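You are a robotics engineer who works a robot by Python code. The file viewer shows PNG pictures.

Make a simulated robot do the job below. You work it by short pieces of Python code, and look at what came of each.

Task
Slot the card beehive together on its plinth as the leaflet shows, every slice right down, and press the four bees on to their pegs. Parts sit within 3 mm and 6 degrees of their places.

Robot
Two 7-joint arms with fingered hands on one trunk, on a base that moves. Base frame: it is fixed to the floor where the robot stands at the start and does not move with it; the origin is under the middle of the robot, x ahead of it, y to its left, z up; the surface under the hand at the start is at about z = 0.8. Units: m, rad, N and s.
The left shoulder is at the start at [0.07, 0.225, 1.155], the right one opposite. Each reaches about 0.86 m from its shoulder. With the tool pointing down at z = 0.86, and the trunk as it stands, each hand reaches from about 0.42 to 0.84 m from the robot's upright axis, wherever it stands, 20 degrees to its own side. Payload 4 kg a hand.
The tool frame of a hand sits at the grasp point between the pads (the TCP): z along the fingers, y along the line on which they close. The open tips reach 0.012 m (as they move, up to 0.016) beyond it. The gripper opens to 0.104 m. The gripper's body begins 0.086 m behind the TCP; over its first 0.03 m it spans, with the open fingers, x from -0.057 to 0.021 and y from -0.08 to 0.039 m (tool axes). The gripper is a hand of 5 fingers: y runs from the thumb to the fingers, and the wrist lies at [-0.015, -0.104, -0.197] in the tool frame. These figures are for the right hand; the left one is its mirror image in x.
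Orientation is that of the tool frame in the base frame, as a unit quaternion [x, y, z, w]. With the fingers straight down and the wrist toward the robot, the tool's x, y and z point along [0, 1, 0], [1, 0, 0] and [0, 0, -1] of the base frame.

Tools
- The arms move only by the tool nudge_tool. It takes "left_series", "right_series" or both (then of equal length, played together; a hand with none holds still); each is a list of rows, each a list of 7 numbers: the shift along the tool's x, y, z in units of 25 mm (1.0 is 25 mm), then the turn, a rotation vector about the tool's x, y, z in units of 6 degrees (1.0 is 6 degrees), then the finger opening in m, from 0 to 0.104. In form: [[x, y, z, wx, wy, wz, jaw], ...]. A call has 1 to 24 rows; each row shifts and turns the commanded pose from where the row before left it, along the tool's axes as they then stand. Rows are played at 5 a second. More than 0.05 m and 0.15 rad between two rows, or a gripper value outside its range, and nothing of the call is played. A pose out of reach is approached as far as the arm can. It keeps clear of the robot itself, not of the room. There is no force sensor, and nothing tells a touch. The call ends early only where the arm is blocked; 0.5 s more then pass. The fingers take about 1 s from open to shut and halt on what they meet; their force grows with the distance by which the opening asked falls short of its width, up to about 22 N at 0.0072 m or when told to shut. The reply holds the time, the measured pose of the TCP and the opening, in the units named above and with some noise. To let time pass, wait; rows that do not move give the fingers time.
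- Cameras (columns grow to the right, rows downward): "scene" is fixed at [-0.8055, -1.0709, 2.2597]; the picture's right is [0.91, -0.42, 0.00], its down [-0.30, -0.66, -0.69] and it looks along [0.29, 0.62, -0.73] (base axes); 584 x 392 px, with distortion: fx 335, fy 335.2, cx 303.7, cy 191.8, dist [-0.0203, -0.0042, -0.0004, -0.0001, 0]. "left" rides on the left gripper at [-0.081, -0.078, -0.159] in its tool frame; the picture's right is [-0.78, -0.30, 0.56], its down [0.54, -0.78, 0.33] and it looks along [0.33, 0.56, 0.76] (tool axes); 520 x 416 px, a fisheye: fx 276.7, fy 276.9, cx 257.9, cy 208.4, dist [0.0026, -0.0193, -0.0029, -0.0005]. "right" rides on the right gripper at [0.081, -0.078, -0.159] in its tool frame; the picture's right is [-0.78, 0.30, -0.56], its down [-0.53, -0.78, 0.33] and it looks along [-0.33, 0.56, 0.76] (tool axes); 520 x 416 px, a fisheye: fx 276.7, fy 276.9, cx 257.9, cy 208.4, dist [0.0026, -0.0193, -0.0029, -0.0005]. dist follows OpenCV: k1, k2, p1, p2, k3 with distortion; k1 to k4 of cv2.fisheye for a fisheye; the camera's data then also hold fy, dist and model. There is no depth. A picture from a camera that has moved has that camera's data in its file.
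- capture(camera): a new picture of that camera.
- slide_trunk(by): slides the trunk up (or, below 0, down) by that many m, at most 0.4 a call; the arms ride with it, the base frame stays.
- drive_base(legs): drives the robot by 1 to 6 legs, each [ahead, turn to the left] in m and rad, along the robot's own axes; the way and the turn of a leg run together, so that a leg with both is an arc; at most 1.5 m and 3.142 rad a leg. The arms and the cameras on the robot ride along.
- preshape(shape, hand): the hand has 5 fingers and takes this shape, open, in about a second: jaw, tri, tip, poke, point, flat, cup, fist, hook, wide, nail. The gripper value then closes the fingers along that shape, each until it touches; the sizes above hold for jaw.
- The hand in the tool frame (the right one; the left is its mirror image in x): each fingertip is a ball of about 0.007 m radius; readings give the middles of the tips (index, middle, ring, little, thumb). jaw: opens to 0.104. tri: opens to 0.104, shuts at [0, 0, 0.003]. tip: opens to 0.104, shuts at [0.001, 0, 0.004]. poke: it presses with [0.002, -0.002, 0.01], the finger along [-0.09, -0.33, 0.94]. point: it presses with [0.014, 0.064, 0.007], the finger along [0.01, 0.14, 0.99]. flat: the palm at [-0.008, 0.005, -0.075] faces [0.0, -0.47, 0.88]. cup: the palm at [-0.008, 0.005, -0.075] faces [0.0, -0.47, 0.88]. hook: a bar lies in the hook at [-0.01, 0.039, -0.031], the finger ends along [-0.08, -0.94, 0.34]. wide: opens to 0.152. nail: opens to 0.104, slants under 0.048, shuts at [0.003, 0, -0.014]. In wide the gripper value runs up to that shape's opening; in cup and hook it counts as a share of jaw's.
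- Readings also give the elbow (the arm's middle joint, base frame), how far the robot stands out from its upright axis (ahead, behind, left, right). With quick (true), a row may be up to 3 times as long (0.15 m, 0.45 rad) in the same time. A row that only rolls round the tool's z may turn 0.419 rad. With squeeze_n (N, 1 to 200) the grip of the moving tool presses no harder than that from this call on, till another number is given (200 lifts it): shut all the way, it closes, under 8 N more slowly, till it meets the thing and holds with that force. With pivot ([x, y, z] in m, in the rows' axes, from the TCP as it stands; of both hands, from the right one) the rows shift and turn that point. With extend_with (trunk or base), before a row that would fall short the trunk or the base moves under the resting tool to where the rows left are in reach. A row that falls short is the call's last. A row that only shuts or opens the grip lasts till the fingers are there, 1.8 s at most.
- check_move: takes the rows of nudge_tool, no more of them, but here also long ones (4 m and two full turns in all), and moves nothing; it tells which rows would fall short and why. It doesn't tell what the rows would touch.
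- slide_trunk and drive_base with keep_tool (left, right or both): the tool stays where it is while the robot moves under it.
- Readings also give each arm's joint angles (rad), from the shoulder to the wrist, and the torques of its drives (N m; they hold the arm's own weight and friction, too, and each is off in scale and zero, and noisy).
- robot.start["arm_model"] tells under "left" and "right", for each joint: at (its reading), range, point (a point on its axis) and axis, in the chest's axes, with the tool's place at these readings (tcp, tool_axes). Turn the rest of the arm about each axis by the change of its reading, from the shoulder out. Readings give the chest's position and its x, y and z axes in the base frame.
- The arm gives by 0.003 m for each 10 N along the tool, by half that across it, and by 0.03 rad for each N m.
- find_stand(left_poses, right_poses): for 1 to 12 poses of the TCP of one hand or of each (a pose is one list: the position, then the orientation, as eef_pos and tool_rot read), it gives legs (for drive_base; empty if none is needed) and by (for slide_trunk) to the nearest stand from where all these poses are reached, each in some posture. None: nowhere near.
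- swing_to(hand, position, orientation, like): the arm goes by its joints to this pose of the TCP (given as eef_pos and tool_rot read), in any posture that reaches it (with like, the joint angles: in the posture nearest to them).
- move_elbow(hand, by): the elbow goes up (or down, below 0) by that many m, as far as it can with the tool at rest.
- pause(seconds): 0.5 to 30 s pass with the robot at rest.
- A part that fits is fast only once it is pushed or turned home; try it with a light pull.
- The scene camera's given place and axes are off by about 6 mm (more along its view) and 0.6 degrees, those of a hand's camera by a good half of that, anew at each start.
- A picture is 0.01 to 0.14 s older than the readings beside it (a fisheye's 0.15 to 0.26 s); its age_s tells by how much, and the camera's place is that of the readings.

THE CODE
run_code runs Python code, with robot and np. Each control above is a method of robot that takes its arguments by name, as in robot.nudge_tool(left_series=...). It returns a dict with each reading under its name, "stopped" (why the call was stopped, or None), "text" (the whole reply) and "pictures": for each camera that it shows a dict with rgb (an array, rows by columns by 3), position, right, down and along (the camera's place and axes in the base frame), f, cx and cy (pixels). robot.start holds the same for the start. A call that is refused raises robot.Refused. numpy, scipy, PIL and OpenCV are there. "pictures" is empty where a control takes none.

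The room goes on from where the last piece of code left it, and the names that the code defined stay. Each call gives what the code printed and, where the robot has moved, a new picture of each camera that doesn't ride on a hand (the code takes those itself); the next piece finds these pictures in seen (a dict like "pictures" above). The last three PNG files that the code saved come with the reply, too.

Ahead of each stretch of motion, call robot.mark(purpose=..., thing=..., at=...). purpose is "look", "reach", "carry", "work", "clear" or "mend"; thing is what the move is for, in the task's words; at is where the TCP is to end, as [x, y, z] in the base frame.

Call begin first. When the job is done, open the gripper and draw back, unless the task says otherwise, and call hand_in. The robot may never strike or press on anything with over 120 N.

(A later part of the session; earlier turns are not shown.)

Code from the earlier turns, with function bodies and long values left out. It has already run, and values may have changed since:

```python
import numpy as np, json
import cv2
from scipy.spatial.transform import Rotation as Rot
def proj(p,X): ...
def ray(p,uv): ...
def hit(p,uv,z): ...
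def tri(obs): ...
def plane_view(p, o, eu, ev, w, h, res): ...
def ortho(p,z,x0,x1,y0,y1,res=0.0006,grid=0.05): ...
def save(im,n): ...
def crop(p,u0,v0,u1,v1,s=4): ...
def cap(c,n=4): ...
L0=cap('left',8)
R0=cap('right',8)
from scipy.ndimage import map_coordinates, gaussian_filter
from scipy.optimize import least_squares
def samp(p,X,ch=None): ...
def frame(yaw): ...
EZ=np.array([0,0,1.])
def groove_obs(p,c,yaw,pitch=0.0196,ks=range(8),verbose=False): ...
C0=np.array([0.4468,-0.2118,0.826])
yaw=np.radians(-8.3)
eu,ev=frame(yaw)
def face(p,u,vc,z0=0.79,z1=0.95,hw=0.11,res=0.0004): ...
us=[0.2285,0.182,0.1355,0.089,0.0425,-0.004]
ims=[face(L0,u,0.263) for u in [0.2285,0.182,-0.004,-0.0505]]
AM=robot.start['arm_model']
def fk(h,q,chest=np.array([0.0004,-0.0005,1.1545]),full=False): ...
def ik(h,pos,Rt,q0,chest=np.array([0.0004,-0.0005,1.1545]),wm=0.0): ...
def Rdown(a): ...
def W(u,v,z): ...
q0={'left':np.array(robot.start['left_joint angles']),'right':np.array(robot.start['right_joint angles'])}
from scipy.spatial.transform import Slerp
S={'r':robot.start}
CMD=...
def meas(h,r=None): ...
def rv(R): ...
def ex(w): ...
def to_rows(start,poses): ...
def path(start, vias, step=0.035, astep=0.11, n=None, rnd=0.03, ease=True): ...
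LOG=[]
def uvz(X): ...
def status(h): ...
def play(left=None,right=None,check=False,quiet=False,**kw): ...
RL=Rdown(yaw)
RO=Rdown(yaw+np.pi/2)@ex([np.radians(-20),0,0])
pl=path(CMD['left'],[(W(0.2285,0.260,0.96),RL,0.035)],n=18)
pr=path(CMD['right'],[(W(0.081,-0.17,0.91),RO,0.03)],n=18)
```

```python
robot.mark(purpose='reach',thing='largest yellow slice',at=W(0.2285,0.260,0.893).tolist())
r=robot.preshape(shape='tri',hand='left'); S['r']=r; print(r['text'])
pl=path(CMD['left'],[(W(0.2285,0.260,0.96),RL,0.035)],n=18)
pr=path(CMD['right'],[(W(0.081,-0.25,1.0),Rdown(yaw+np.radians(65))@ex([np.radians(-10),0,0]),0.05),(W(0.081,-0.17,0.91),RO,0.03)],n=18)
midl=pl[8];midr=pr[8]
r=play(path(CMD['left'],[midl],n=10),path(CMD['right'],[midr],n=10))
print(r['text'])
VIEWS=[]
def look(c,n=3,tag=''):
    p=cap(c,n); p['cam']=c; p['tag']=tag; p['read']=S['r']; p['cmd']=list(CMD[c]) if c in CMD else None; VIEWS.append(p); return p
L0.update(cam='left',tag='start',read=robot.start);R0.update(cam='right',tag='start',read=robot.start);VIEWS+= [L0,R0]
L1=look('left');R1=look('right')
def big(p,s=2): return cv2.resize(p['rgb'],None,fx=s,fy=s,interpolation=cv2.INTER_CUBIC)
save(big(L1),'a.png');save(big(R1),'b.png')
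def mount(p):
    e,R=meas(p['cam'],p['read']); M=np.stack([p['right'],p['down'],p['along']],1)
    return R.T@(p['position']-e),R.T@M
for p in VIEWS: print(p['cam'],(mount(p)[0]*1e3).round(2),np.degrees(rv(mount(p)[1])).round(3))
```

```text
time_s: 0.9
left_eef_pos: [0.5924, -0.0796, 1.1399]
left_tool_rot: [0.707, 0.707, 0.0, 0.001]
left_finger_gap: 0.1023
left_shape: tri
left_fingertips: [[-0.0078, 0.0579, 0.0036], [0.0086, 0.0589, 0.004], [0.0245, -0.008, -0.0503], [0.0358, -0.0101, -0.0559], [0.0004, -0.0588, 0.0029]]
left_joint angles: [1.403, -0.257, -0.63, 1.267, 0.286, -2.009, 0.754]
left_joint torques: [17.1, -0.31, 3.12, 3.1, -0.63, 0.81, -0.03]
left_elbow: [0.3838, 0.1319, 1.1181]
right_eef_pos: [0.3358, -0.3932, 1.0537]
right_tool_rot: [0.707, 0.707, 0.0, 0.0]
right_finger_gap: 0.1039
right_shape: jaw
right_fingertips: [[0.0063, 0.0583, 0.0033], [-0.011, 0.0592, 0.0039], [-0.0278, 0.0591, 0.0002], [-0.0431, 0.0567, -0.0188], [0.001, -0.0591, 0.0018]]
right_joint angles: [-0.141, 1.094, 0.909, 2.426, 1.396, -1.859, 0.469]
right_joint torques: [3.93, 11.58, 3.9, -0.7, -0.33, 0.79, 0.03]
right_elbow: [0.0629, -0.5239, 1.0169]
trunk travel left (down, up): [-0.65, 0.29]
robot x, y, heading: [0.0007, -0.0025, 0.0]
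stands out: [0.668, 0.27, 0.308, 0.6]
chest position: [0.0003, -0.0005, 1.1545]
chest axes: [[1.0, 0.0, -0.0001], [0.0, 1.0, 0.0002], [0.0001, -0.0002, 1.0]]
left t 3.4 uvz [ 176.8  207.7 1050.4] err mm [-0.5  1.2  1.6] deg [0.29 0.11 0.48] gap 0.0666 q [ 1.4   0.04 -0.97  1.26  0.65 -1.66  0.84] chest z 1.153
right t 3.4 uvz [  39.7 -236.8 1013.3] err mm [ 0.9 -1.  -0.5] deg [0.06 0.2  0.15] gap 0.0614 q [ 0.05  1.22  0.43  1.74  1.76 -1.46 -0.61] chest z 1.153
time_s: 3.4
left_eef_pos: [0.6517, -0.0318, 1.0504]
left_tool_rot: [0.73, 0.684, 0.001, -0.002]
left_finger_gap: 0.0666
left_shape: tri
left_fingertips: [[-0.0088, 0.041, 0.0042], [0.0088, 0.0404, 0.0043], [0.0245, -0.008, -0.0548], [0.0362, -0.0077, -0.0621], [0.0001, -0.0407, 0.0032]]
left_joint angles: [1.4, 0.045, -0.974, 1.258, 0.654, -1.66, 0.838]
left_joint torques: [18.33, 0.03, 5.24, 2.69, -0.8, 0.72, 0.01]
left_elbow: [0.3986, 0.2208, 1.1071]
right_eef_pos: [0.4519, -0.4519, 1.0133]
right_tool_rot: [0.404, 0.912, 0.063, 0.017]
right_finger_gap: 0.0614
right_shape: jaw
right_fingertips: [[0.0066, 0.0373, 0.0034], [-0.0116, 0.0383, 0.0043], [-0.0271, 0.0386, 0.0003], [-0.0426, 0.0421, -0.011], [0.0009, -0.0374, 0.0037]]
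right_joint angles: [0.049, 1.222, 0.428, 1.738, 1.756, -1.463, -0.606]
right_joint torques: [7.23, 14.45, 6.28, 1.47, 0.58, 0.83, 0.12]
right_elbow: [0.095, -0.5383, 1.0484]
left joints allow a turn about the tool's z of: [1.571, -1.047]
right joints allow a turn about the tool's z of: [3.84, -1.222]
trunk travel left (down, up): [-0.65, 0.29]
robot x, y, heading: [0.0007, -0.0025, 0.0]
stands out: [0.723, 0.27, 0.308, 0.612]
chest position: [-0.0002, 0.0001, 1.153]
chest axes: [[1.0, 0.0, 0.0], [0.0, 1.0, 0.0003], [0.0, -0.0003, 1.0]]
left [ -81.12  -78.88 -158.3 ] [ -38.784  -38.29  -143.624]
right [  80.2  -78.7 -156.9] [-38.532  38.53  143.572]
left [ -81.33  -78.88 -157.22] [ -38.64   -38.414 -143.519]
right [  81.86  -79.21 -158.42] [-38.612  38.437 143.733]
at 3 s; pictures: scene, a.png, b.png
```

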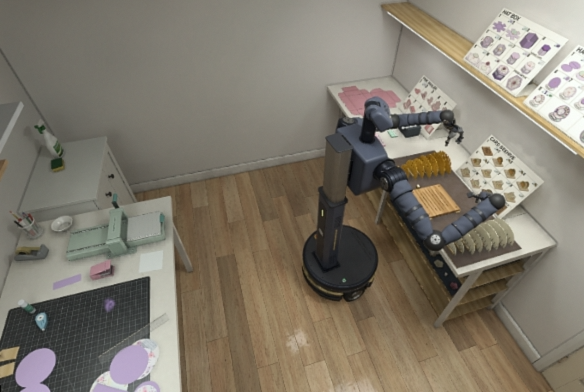

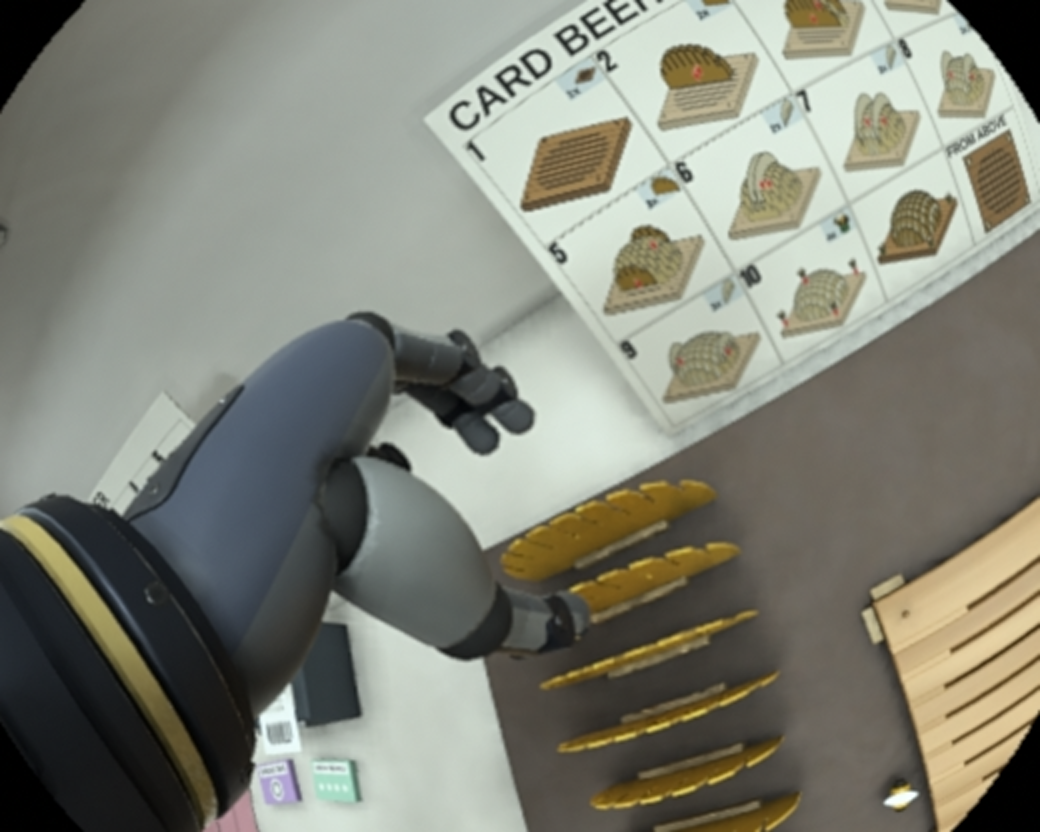

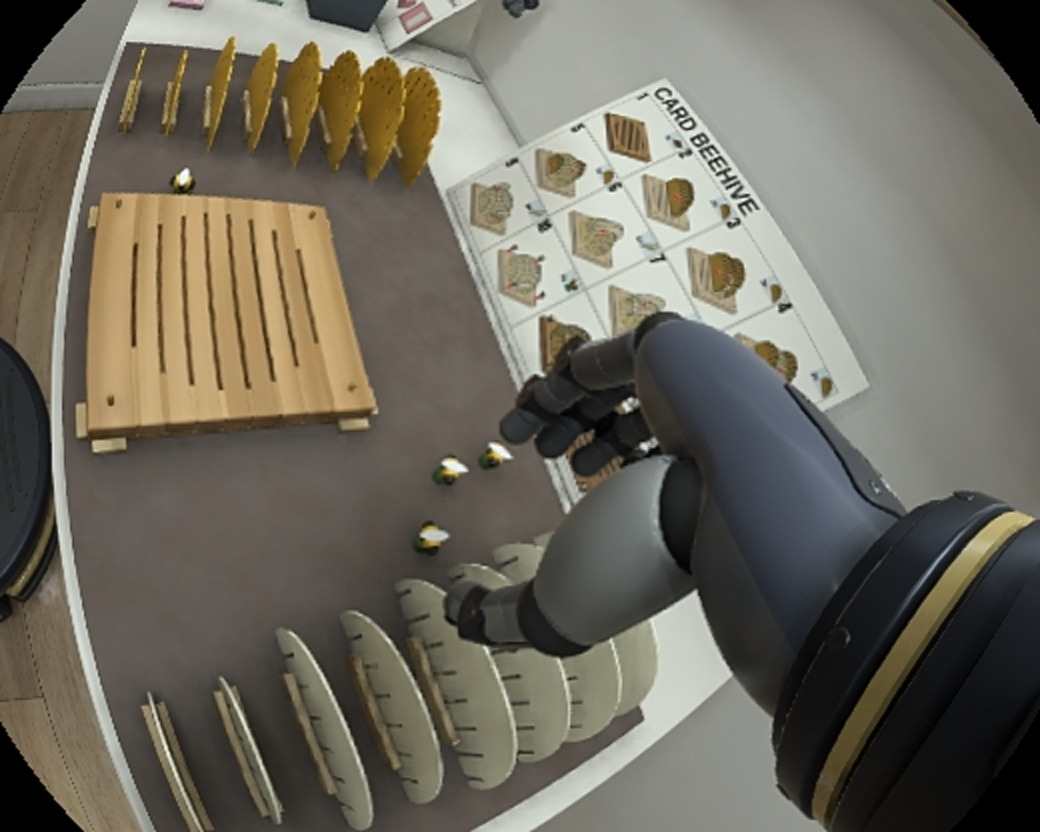

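```python
r=play(path(CMD['left'],[(W(0.2285,0.260,0.935),RL,0.03)],n=9),path(CMD['right'],[(W(0.081,-0.17,0.91),RO,0.03)],n=9))
print(r['text'])
L2=look('left');R2=look('right')
save(big(L2),'a.png');save(big(R2),'b.png')
for p in VIEWS: print(p['cam'],(mount(p)[0]*1e3).round(2),np.degrees(rv(mount(p)[1])).round(3))
```

```text
left t 5.7 uvz [227.8 261.5 935.4] err mm [-0.4  1.6  0.4] deg [0.01 0.16 0.27] gap 0.0306 q [ 1.24  0.11 -0.99  1.08  0.62 -1.33  0.64] chest z 1.153
right t 5.7 uvz [  81.5 -169.4  909.3] err mm [ 0.6  0.5 -0.7] deg [ 0.11  0.18 -0.05] gap 0.0304 q [ 0.58  0.92 -0.15  1.23  1.88 -1.74 -1.38] chest z 1.153
time_s: 5.7
left_eef_pos: [0.71, 0.0141, 0.9354]
left_tool_rot: [0.755, 0.656, -0.001, -0.001]
left_finger_gap: 0.0306
left_shape: tri
left_fingertips: [[-0.0077, 0.022, 0.0035], [0.0094, 0.0213, 0.0035], [0.0247, -0.0078, -0.056], [0.0359, -0.0082, -0.0616], [-0.0008, -0.0222, 0.0032]]
left_joint angles: [1.239, 0.112, -0.993, 1.082, 0.623, -1.332, 0.641]
left_joint torques: [18.77, -0.01, 4.81, 3.72, -0.68, 0.81, 0.01]
left_elbow: [0.3866, 0.2473, 1.0571]
right_eef_pos: [0.503, -0.3912, 0.9093]
right_tool_rot: [0.072, 0.982, 0.174, 0.011]
right_finger_gap: 0.0304
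right_shape: jaw
right_fingertips: [[0.0067, 0.02, 0.0044], [-0.0104, 0.0216, 0.0041], [-0.0267, 0.023, 0.0001], [-0.0422, 0.025, -0.0119], [-0.0008, -0.0231, 0.0034]]
right_joint angles: [0.579, 0.916, -0.148, 1.227, 1.881, -1.742, -1.382]
right_joint torques: [10.99, 10.41, 5.24, 3.74, 0.98, 0.4, 0.09]
right_elbow: [0.1962, -0.4834, 0.998]
left joints allow a turn about the tool's z of: [1.047, -1.047]
right joints allow a turn about the tool's z of: [4.189, -1.571]
trunk travel left (down, up): [-0.65, 0.29]
robot x, y, heading: [0.0007, -0.0025, 0.0]
stands out: [0.772, 0.27, 0.325, 0.612]
chest position: [0.0001, 0.0003, 1.153]
chest axes: [[1.0, 0.0, -0.0003], [0.0, 1.0, 0.0001], [0.0003, -0.0001, 1.0]]
left [ -81.12  -78.88 -158.3 ] [ -38.784  -38.29  -143.624]
right [  80.2  -78.7 -156.9] [-38.532  38.53  143.572]
left [ -81.33  -78.88 -157.22] [ -38.64   -38.414 -143.519]
right [  81.86  -79.21 -158.42] [-38.612  38.437 143.733]
left [ -81.39  -78.96 -158.76] [ -38.59   -38.513 -143.586]
right [  81.81  -78.98 -158.47] [-38.71   38.449 143.566]
at 6 s; pictures: scene, a.png, b.png
```

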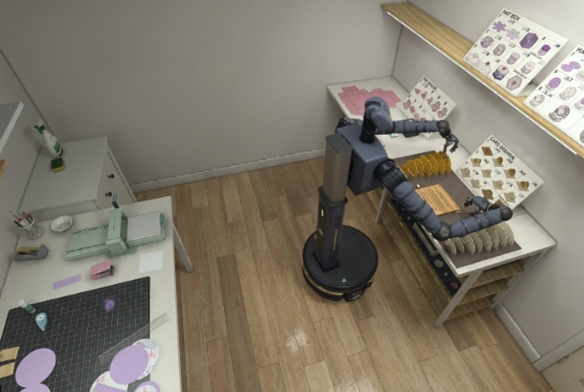

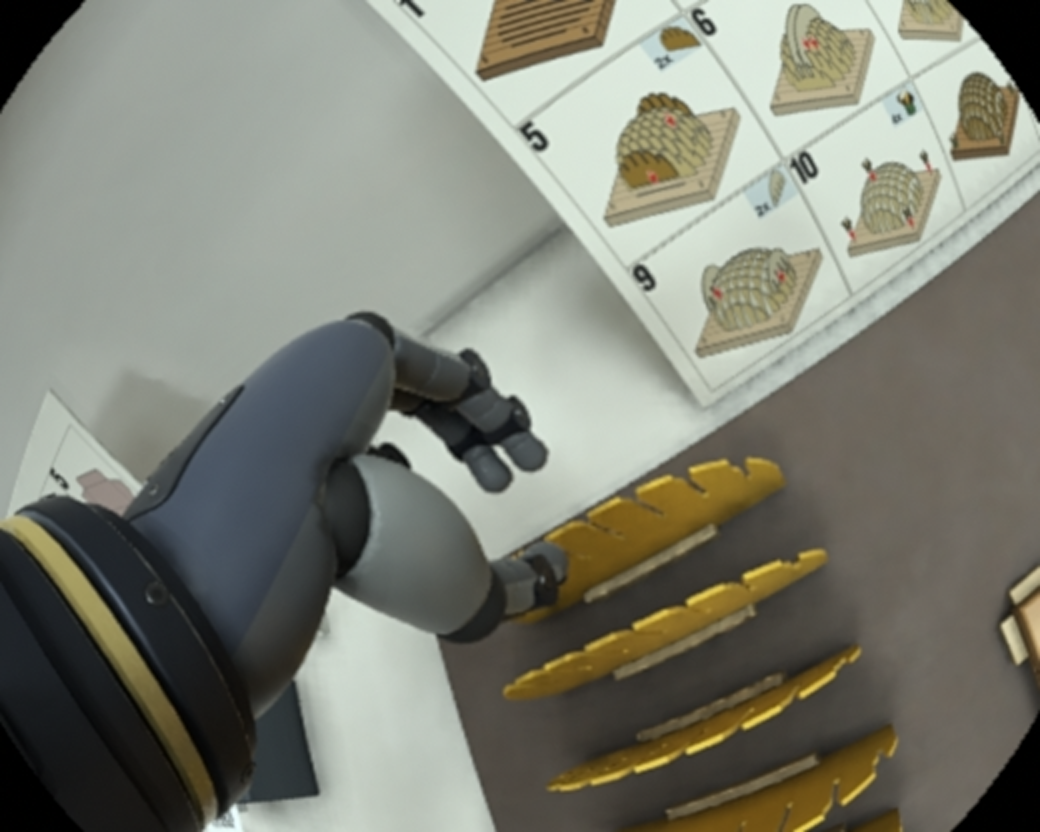

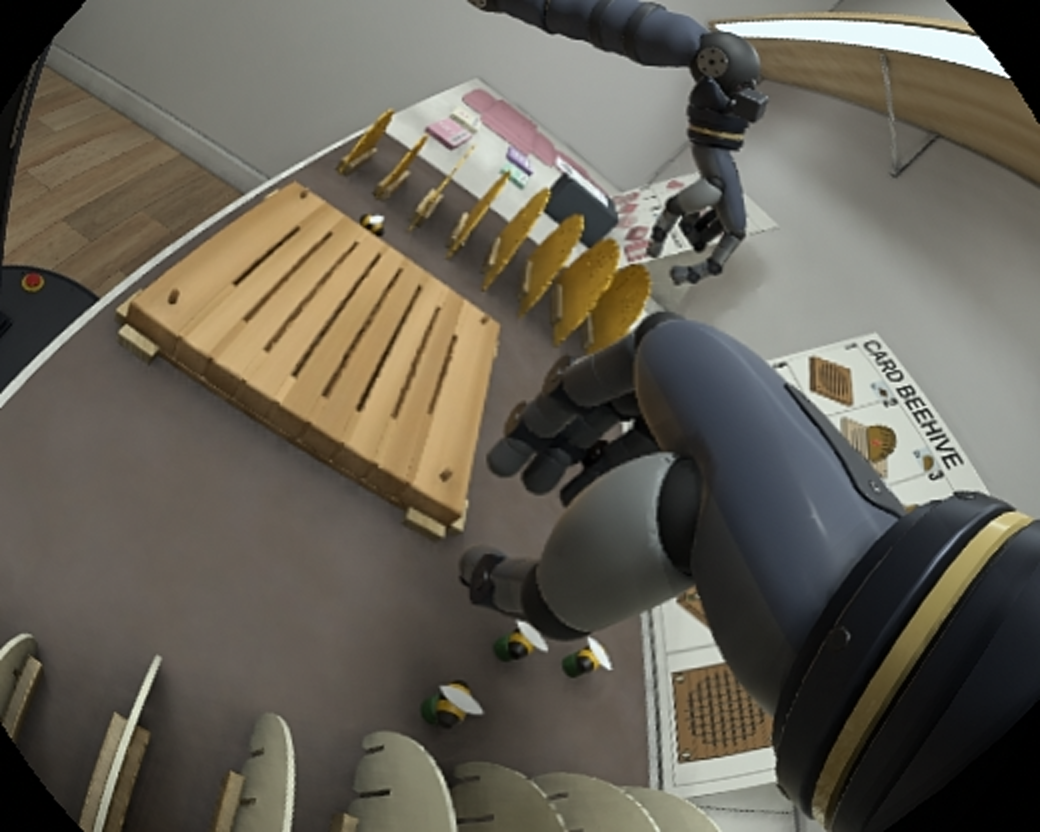

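```python
R2=look('right',10);L2=look('left',6); VIEWS.pop(-3);VIEWS.pop(-3)
def hand_profile(p,h,x=0.0,res=0.0002,y0=-0.08,y1=0.08,z0=-0.12,z1=0.04,pose=None):
    e,R=pose or meas(h)
    im=plane_view(p,e+R@np.array([x,y0,z0]),R[:,1],R[:,2],y1-y0,z1-z0,res).copy()
    for y in np.arange(np.ceil(y0*100)/100,y1,0.01):
        i=int(round((y-y0)/res)); cv2.line(im,(i,0),(i,im.shape[0] if abs(y)<1e-6 else 8),(255,0,0),1); cv2.putText(im,f'{y*1e3:.0f}',(i-8,20),0,0.35,(255,0,0),1)
    for z in np.arange(np.ceil(z0*100)/100,z1,0.01):
        j=int(round((z-z0)/res)); cv2.line(im,(0,j),(im.shape[1] if abs(z)<1e-6 else 8,j),(255,0,0),1); cv2.putText(im,f'{z*1e3:.0f}',(10,j+4),0,0.35,(255,0,0),1)
    return im
save(hand_profile(R2,'left'),'a.png')
save(crop(L2,200,170,440,410,5),'b.png')
save(crop(R2,325,320,400,400,12),'c.png')
```

```text
at 6 s; pictures: a.png, b.png, c.png
```

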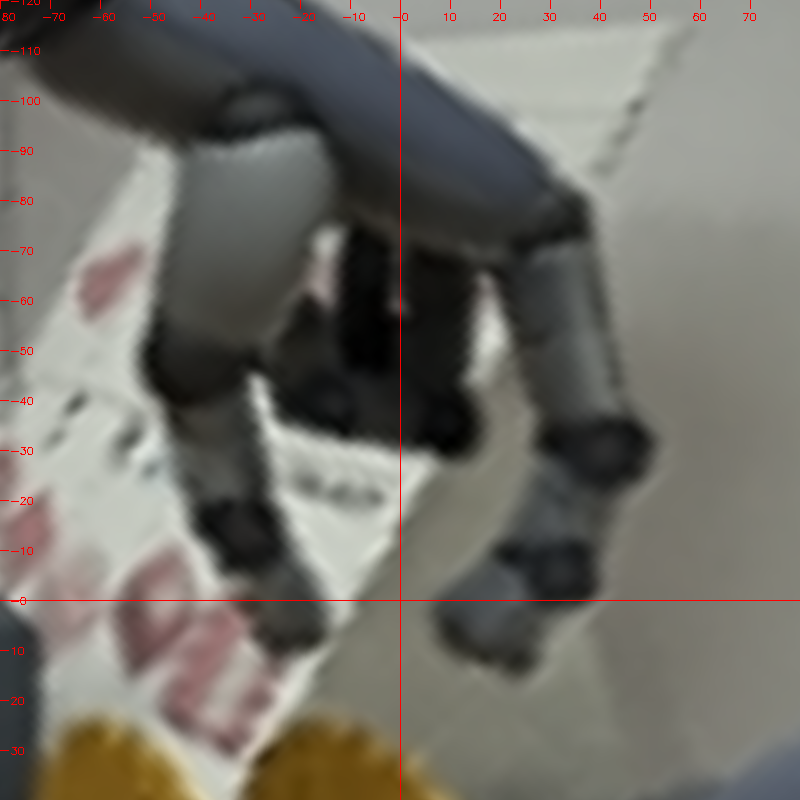

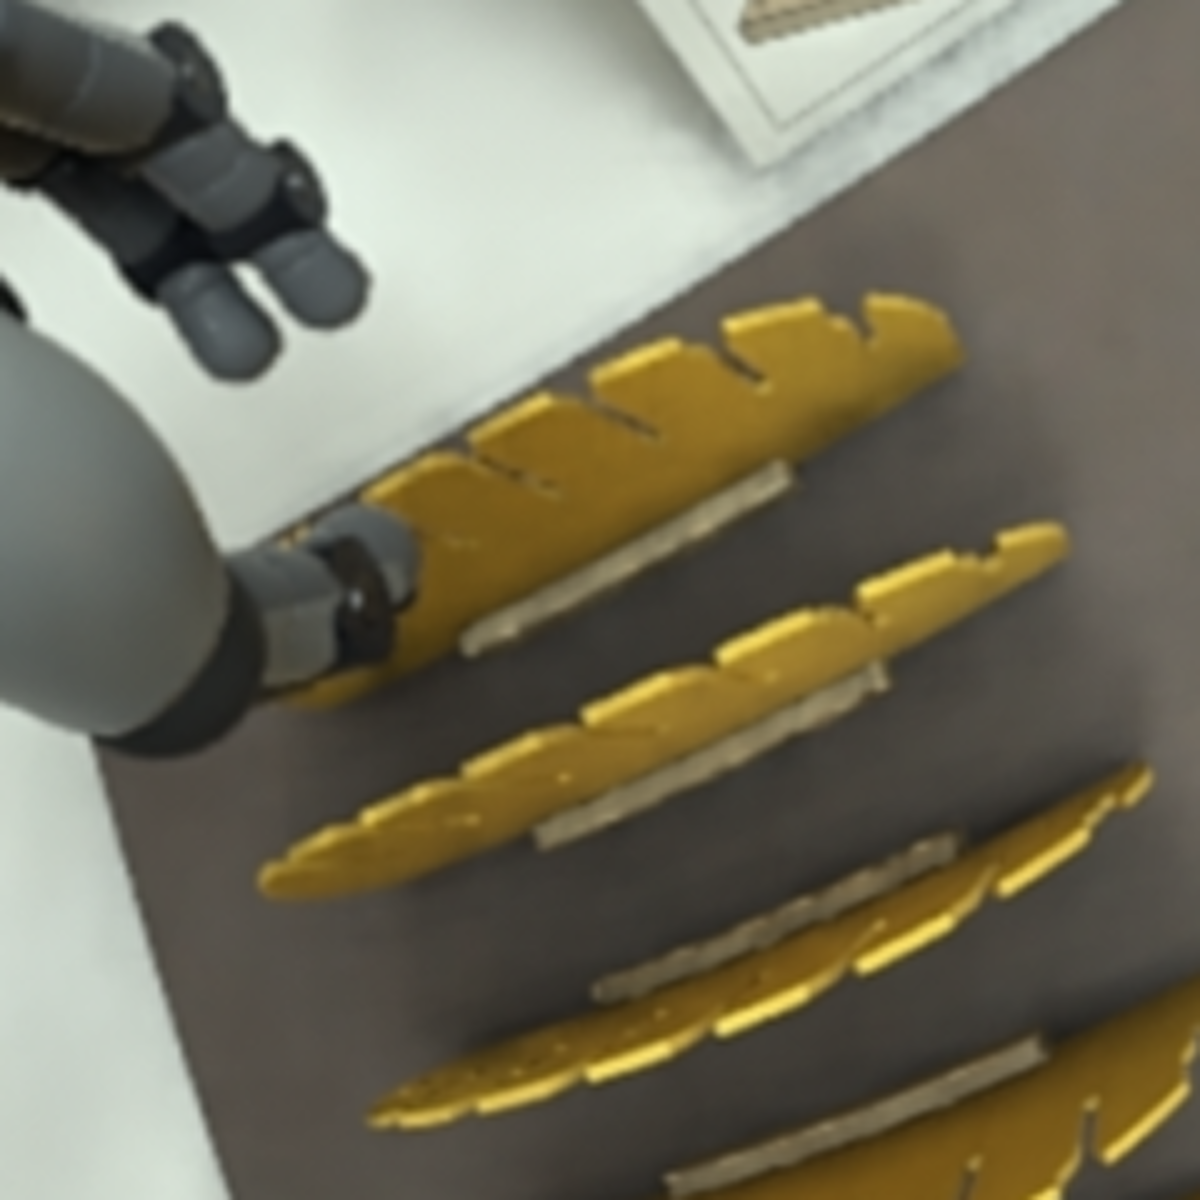

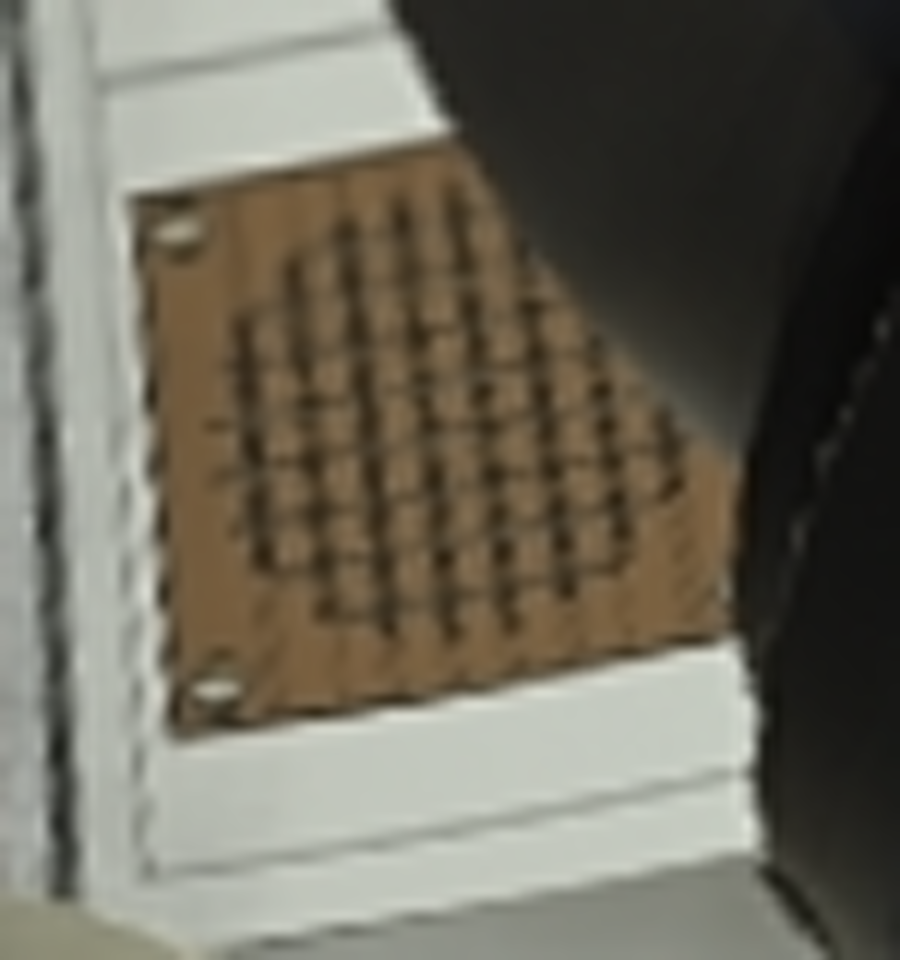

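```python
import copy
def Mof(p): return np.stack([p['right'],p['down'],p['along']],1)
def orth(M):
    U,_,Vt=np.linalg.svd(M); return U@Vt
def adj(p,x):
    # x: 6-vector in camera axes (shift m, rot rad)
    q=dict(p); M=orth(Mof(p)); q['position']=np.asarray(p['position'])+M@x[:3]; M=M@ex(x[3:])
    q['right'],q['down'],q['along']=M.T; return q
MC={'left':np.zeros(6),'right':np.zeros(6)}
def cal(p): return adj(p,MC[p['cam']]+p.get('dx',np.zeros(6)))
def handmask(p):
    # rough: true where the own hand is not
    m=np.ones((416,520),np.uint8)
    poly=np.array([(520,240),(450,248),(400,190),(345,152),(320,152),(262,172),(238,225),(226,280),(205,340),(222,356),(290,335),(350,300),(385,320),(385,416),(520,416)])
    if p['cam']=='left': poly=poly*[-1,1]+[516,0]; poly[poly[:,0]<0,0]=0
    cv2.fillPoly(m,[poly.astype(np.int32)],0)
    I,J=np.meshgrid(np.arange(520),np.arange(416)); m[np.hypot(I-258,J-208)>275]=0
    m[:4]=0;m[-4:]=0;m[:,:4]=0;m[:,-4:]=0
    return m
def inmask(m,uv):
    u=np.round(uv[...,0]).astype(int);v=np.round(uv[...,1]).astype(int)
    ok=(u>=0)&(u<520)&(v>=0)&(v<416)
    return ok&(m[np.clip(v,0,415),np.clip(u,0,519)]>0)
def samp(p,X,ch=None):
    uv=proj(p,X).astype(np.float32); sh=uv.shape[:-1]
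    return sampuv(p,uv,ch)
def sampuv(p,uv,ch=None):
    if 'spl' not in p: p['spl']=[__import__('scipy.ndimage').ndimage.spline_filter(p['f32'][...,c],order=3) for c in range(3)]
    f=lambda c: map_coordinates(p['spl'][c],[uv[...,1],uv[...,0]],order=3,mode='nearest',prefilter=False)
    return f(ch) if ch is not None else np.stack([f(c) for c in range(3)],-1)
for p in VIEWS: sampuv(p,np.zeros((1,2)))
PL={'c':C0.copy(),'yaw':yaw,'pitch':0.02,'HL':np.array([0.0477,0.0683,0.079,0.084,0.084,0.079,0.0683,0.0477])}
def groove_obs2(p,ks=range(8),mask=None,nv=7,srch=0.007):
    e1,e2=frame(PL['yaw']);c=PL['c'];H=PL['HL'];out=[]
    if mask is None: mask=handmask(p)
    us=np.arange(-srch,srch+1e-6,0.00025)
    for k in ks:
        u0=(k-3.5)*PL['pitch'];cs=[]
        for v0 in np.linspace(-H[k]+0.012,H[k]-0.012,nv):
            vs=v0+np.linspace(-0.008,0.008,17)
            X=c+(u0+us)[:,None,None]*e1+vs[None,:,None]*e2
            if not inmask(mask,proj(p,X)).all(): continue
            g=samp(p,X,0).mean(1); bg=np.interp(us,[us[4],us[-5]],[g[:8].mean(),g[-8:].mean()])
            d=1-g/bg;m=d.max()
            if m<0.2 or bg.min()<90: continue
            w=np.clip(d-0.35*m,0,None);uc=(w*us).sum()/w.sum()
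            cs.append((v0,uc)); out.append(('line',k,0,proj(p,c+(u0+uc)*e1+v0*e2)))
        if len(cs)<2: continue
        cs=np.array(cs);pf=np.polyfit(cs[:,0],cs[:,1],1)
        for s in (-1,1):
            vs=s*(H[k]+np.arange(-0.014,0.012,0.00025));uu=u0+np.polyval(pf,vs)
            XX=lambda du:c+(uu+du)[:,None]*e1+vs[:,None]*e2
            if not (inmask(mask,proj(p,XX(0.006))).all() and inmask(mask,proj(p,XX(-0.006))).all()): continue
            f=lambda du:samp(p,XX(du),0)
            d=1-(f(-0.0005)+f(0.0005))/(f(-0.006)+f(0.006))
            if d[:20].mean()-d[-12:].mean()<0.15: continue
            lev=(d[:20].mean()+d[-12:].mean())/2
            i=np.where(d>lev)[0].max()
            if i>=len(d)-8 or i<20: continue
            t=(d[i]-lev)/(d[i]-d[i+1]);ve=vs[i]+t*(vs[i+1]-vs[i])
            out.append(('end',k,s,proj(p,c+(u0+np.polyval(pf,ve))*e1+ve*e2)))
    return out
def groove_res(p,obs,pl):
    if not obs: return np.zeros(0)
    e1,e2=frame(pl['yaw']); uv=np.array([o[3] for o in obs]);k=np.array([o[1] for o in obs]);s=np.array([o[2] for o in obs])
    X=hit(p,uv,pl['c'][2]);d=X-pl['c'];u=d@e1;v=d@e2
    ru=u-(k-3.5)*pl['pitch'];rvv=(v-s*pl['HL'][k])[s!=0]
    return np.r_[ru[s==0]/0.00025,rvv/0.0006]
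for p in VIEWS:
    p['gobs']=groove_obs2(cal(p)); r=groove_res(cal(p),p['gobs'],PL)
    print(p['cam'],len(p['gobs']),r.mean().round(1) if len(r) else '',r.std().round(1) if len(r) else '')
# leaflet plane by hand-picked corners
pts={'TL':[(L0,(460,186)),(L1,(424,120)),(R1,(666,79)),(R2,(875,334))],'TR':[(R0,(731,122)),(R1,(869,385))],'BL':[(L0,(645,436)),(L1,(672,432)),(L2,(706,404)),(R1,(447,190))],'BR':[(L0,(988,262)),(R0,(539,303)),(R2,(668,791))]}
LF={}
for k,o in pts.items():
    LF[k],e=tri([(p,np.array(a)/2-0.25) for p,a in o]);print(k,LF[k],e)
```

```text
left 61 2.0 2.1
right 72 -1.3 2.5
left 12 -0.4 1.0
right 72 -8.0 5.8
right 72 -5.5 7.3
left 0  
TL [ 0.90421788 -0.08079001  1.06250319] [array([-0.12,  2.92]), array([1.19, 1.7 ]), array([ 1.7 , -0.23]), array([1.26, 0.38])]
TR [ 0.84000409 -0.48685442  1.06378444] [array([0.13, 0.19]), array([-0.09, -0.28])]
BL [ 0.76134121 -0.06340875  0.80403795] [array([-1.25,  2.03]), array([-0.01,  2.27]), array([1.87, 0.79]), array([3.46, 1.07])]
BR [ 0.70093172 -0.46666643  0.80909956] [array([-0.07,  1.22]), array([ 1.16, -0.86]), array([-0.91,  0.59])]
at 6 s; pictures: none, as the robot has not moved
```

```python
lo=LF['BL'];la=(LF['BR']-LF['BL']+LF['TR']-LF['TL']);la/=np.linalg.norm(la);lb=(LF['TL']-LF['BL']+LF['TR']-LF['BR']);lb-=la*(la@lb);lb/=np.linalg.norm(lb)
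def match_patch(pr,pv,X0,a,b,half=0.022,srch=0.008,res=0.0005):
    def patch(p,h):
        t=np.arange(-h,h+1e-9,res);X=X0+t[None,:,None]*a+t[:,None,None]*b
        ok=inmask(handmask(p),proj(p,X)).all()
        return ok,gaussian_filter(samp(p,X).mean(-1),2).astype(np.float32)
    o1,A=patch(pr,half);o2,B=patch(pv,half+srch)
    if not(o1 and o2): return None
    c=cv2.matchTemplate(B,A,cv2.TM_CCOEFF_NORMED);j,i=np.unravel_index(c.argmax(),c.shape)
    if c.max()<0.85 or min(i,j)<1 or max(i,j)>c.shape[0]-2: return None
    di=0.5*(c[j,i-1]-c[j,i+1])/(c[j,i-1]-2*c[j,i]+c[j,i+1]);dj=0.5*(c[j-1,i]-c[j+1,i])/(c[j-1,i]-2*c[j,i]+c[j+1,i])
    return proj(pv,X0+((i+di)*res-srch)*a+((j+dj)*res-srch)*b)
def build_tracks(views):
    T=[]
    for s in np.arange(0.055,0.38,0.05):
        for t in np.arange(0.05,0.29,0.045):
            X0=lo+s*la+t*lb;ref=cal(L0)
            o=[(L0,proj(ref,X0))]
            for p in views:
                if p is L0: continue
                m=match_patch(ref,cal(p),X0,la,lb)
                if m is not None:o.append((p,m))
            if len(o)>=3:T.append({'X':X0,'obs':o})
    return T
TR=build_tracks(VIEWS);print(len(TR),[sum(any(q is p for q,_ in t['obs']) for t in TR) for p in VIEWS])
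from scipy.sparse import lil_matrix
TIPOBS=[]  # (view, hand, reading-view, tool xyz, uv)
def BA(views,tracks,sv=0.0004,sa=0.0008,verbose=True):
    nv=len(views);idx={id(p):i for i,p in enumerate(views)}
    per=[[(j,uv) for j,t in enumerate(tracks) for q,uv in t['obs'] if q is p] for p in views]
    x0=np.r_[MC['left'],MC['right'],PL['c'],PL['yaw'],PL['pitch'],PL['HL'][:4],np.concatenate([p.get('dx',np.zeros(6)) for p in views]),np.concatenate([t['X'] for t in tracks]) if tracks else []]
    def un(x):
        mc={'left':x[:6],'right':x[6:12]};pl={'c':x[12:15],'yaw':x[15],'pitch':x[16],'HL':np.r_[x[17:21],x[17:21][::-1]]}
        return mc,pl,x[21:21+6*nv].reshape(nv,6),x[21+6*nv:].reshape(-1,3)
    def f(x,split=False):
        mc,pl,dx,XS=un(x);R=[np.r_[mc[h][:3]/0.003,mc[h][3:]/0.005] for h in mc];R.append(np.array([(pl['pitch']-0.02)/0.0001]))
        G=[];Tt=[]
        for i,p in enumerate(views):
            q=adj(p,mc[p['cam']]+dx[i]);R.append(np.r_[dx[i][:3]/sv,dx[i][3:]/sa])
            g=groove_res(q,p.get('gobs',[]),pl);G.append(g)
            t=((proj(q,XS[[j for j,_ in per[i]]])-np.array([uv for _,uv in per[i]]))/0.25).ravel() if per[i] else np.zeros(0);Tt.append(t)
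            for (pv,Xw,uv,sg) in TIPOBS:
                if pv is p: R.append((proj(q,Xw)-uv)/sg)
        if split:return G,Tt
        return np.concatenate(R+G+Tt)
    s=least_squares(f,x0,loss='soft_l1',f_scale=2,x_scale=0.001,max_nfev=30)
    mc,pl,dx,XS=un(s.x);MC.update({h:mc[h].copy() for h in mc});PL.update(pl)
    for i,p in enumerate(views):p['dx']=dx[i].copy()
    for j,t in enumerate(tracks):t['X']=XS[j].copy()
    sd=np.sqrt(np.diag(np.linalg.inv(s.jac.T@s.jac)))
    if verbose:
        for h,o in (('left',0),('right',6)):print(h,(MC[h][:3]*1e3).round(2),np.degrees(MC[h][3:]).round(3),'sd',(sd[o:o+3]*1e3).round(2),np.degrees(sd[o+3:o+6]).round(3))
        print('plinth',pl['c'].round(4),np.degrees(pl['yaw']).round(3),pl['pitch'].round(5),pl['HL'][:4].round(4),'sd',(sd[12:15]*1e3).round(2),np.degrees(sd[15]).round(3))
        G,Tt=f(s.x,True)
        for i,p in enumerate(views):print(i,p['cam'],p['tag'],(dx[i][:3]*1e3).round(2),np.degrees(dx[i][3:]).round(3),len(G[i]),np.sqrt((G[i]**2).mean()).round(2) if len(G[i]) else '',len(Tt[i]),np.sqrt((Tt[i]**2).mean()).round(2) if len(Tt[i]) else '')
BA(VIEWS,TR)
for p in VIEWS: p['gobs']=groove_obs2(cal(p))
XS=np.array([t['X'] for t in TR]);n=np.linalg.svd(XS-XS.mean(0))[2][2];lo=lo-n*((lo-XS.mean(0))@n);la-=n*(n@la);lb-=n*(n@lb);print('plane rms',((XS-XS.mean(0))@n).std())
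TR=build_tracks(VIEWS);BA(VIEWS,TR)
```

```text
22 [22, 17, 21, 7, 3, 8]
left [ 2.    1.36 -2.15] [-0.156 -0.309 -0.034] sd [1.36 1.51 1.66] [0.117 0.117 0.142]
right [-0.18  0.76 -2.37] [-0.023  0.36   0.279] sd [1.78 1.06 1.41] [0.123 0.097 0.115]
plinth [ 0.4457 -0.2122  0.8301] -8.03 0.01986 [0.0472 0.0677 0.0784 0.0832] sd [0.66 0.72 2.31] 0.161
0 left start [-0.08  0.12  0.01] [-0.013 -0.017 -0.   ] 61 0.33 44 0.16
1 right start [-0.    0.03 -0.13] [ 0.024 -0.017 -0.046] 72 0.3 34 0.19
2 left  [ 0.05 -0.01 -0.1 ] [0.008 0.007 0.011] 12 0.15 42 0.15
3 right  [ 0.28 -0.24  0.03] [-0.008  0.055  0.052] 72 0.36 14 0.28
4 right  [-0.27  0.22  0.06] [-0.017 -0.024  0.002] 72 0.5 6 0.16
5 left  [ 0.07 -0.08  0.05] [ 0.001  0.003 -0.011] 0  16 0.18
plane rms 0.00021721955188772307
left [ 1.69  1.89 -1.81] [-0.14  -0.261 -0.12 ] sd [1.33 1.49 1.64] [0.115 0.11  0.137]
right [-0.11  0.97 -2.1 ] [0.004 0.343 0.295] sd [1.77 1.04 1.39] [0.122 0.094 0.111]
plinth [ 0.4458 -0.2122  0.8301] -8.009 0.01986 [0.0472 0.0677 0.0784 0.0832] sd [0.66 0.71 2.29] 0.159
0 left start [-0.18  0.15 -0.03] [-0.009 -0.019 -0.001] 61 0.32 54 0.21
1 right start [-0.   -0.07 -0.06] [ 0.026 -0.019 -0.066] 72 0.31 32 0.21
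2 left  [ 0.04 -0.01 -0.07] [0.002 0.007 0.006] 12 0.13 48 0.11
3 right  [ 0.21 -0.09 -0.13] [-0.009  0.072  0.081] 72 0.4 42 0.29
4 right  [-0.21  0.18  0.16] [-0.017 -0.032 -0.001] 72 0.49 8 0.37
5 left  [ 0.17 -0.11  0.07] [ 0.003  0.006 -0.008] 0  16 0.2
at 6 s; pictures: none, as the robot has not moved
```

```python
def draw_tips(im,p,h,rd,u0,v0,s,rad=0.007):
    e,R=meas(h,rd);q=cal(p)
    for t in np.array(rd[h+'_fingertips']):
        X=e+R@t;d=X-q['position'];d/=np.linalg.norm(d);a=np.cross(d,EZ);a/=np.linalg.norm(a);b=np.cross(d,a)
        th=np.linspace(0,2*np.pi,40);uv=proj(q,X+rad*(np.cos(th)[:,None]*a+np.sin(th)[:,None]*b))
        cv2.polylines(im,[np.round(((uv-[u0,v0]+0.5)*s-0.5)*16).astype(np.int32)],True,(255,0,0),1,cv2.LINE_AA,4)
    return im
def gam(im,g=0.6): return (255*(im/255.)**g).astype(np.uint8)
a=draw_tips(gam(crop(L2,215,190,305,320,6)),L2,'left',L2['read'],215,190,6)
b=draw_tips(gam(crop(L1,215,190,305,320,6)),L1,'left',L1['read'],215,190,6)
save(np.hstack([a,b]),'a.png')
a=draw_tips(gam(crop(R2,215,190,305,320,6)),R2,'right',R2['read'],215,190,6)
b=draw_tips(gam(crop(R2,310,90,370,150,13)),R2,'left',R2['read'],310,90,13)
save(np.hstack([a,b]),'b.png')
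C0=PL['c'].copy();yaw=PL['yaw'];eu,ev=frame(yaw)
for a,b,c in [((230+636/6,220+148/6),(497/4,199/4),(200+965/5,170+353/5)),((230+680/6,220+280/6),(433/4,232/4),(200+1066/5,170+552/5))]:
    X,e=tri([(cal(L0),np.array(a)-0.42),(cal(R0),np.array(b)-0.37),(cal(L2),np.array(c)-0.4)]); print(uvz(X).round(4),e)
save(np.vstack([np.hstack([face(cal(p),0.2305,0.262,z1=0.93) for p in (L2,L1)]),np.hstack([face(cal(p),0.2305,0.262,z1=0.93) for p in (R0,R1)]),np.hstack([face(cal(p),0.184,0.262,z1=0.93) for p in (R0,R1)])]),'c.png')
```

```text
[0.2263 0.1766 0.8117] [array([ 0.79, -0.48]), array([-0.79, -0.22]), array([-0.45, -0.56])]
[0.1806 0.1772 0.8103] [array([0.44, 0.12]), array([-0.62, -0.17]), array([-0.14, -1.41])]
at 6 s; pictures: a.png, b.png, c.png
```

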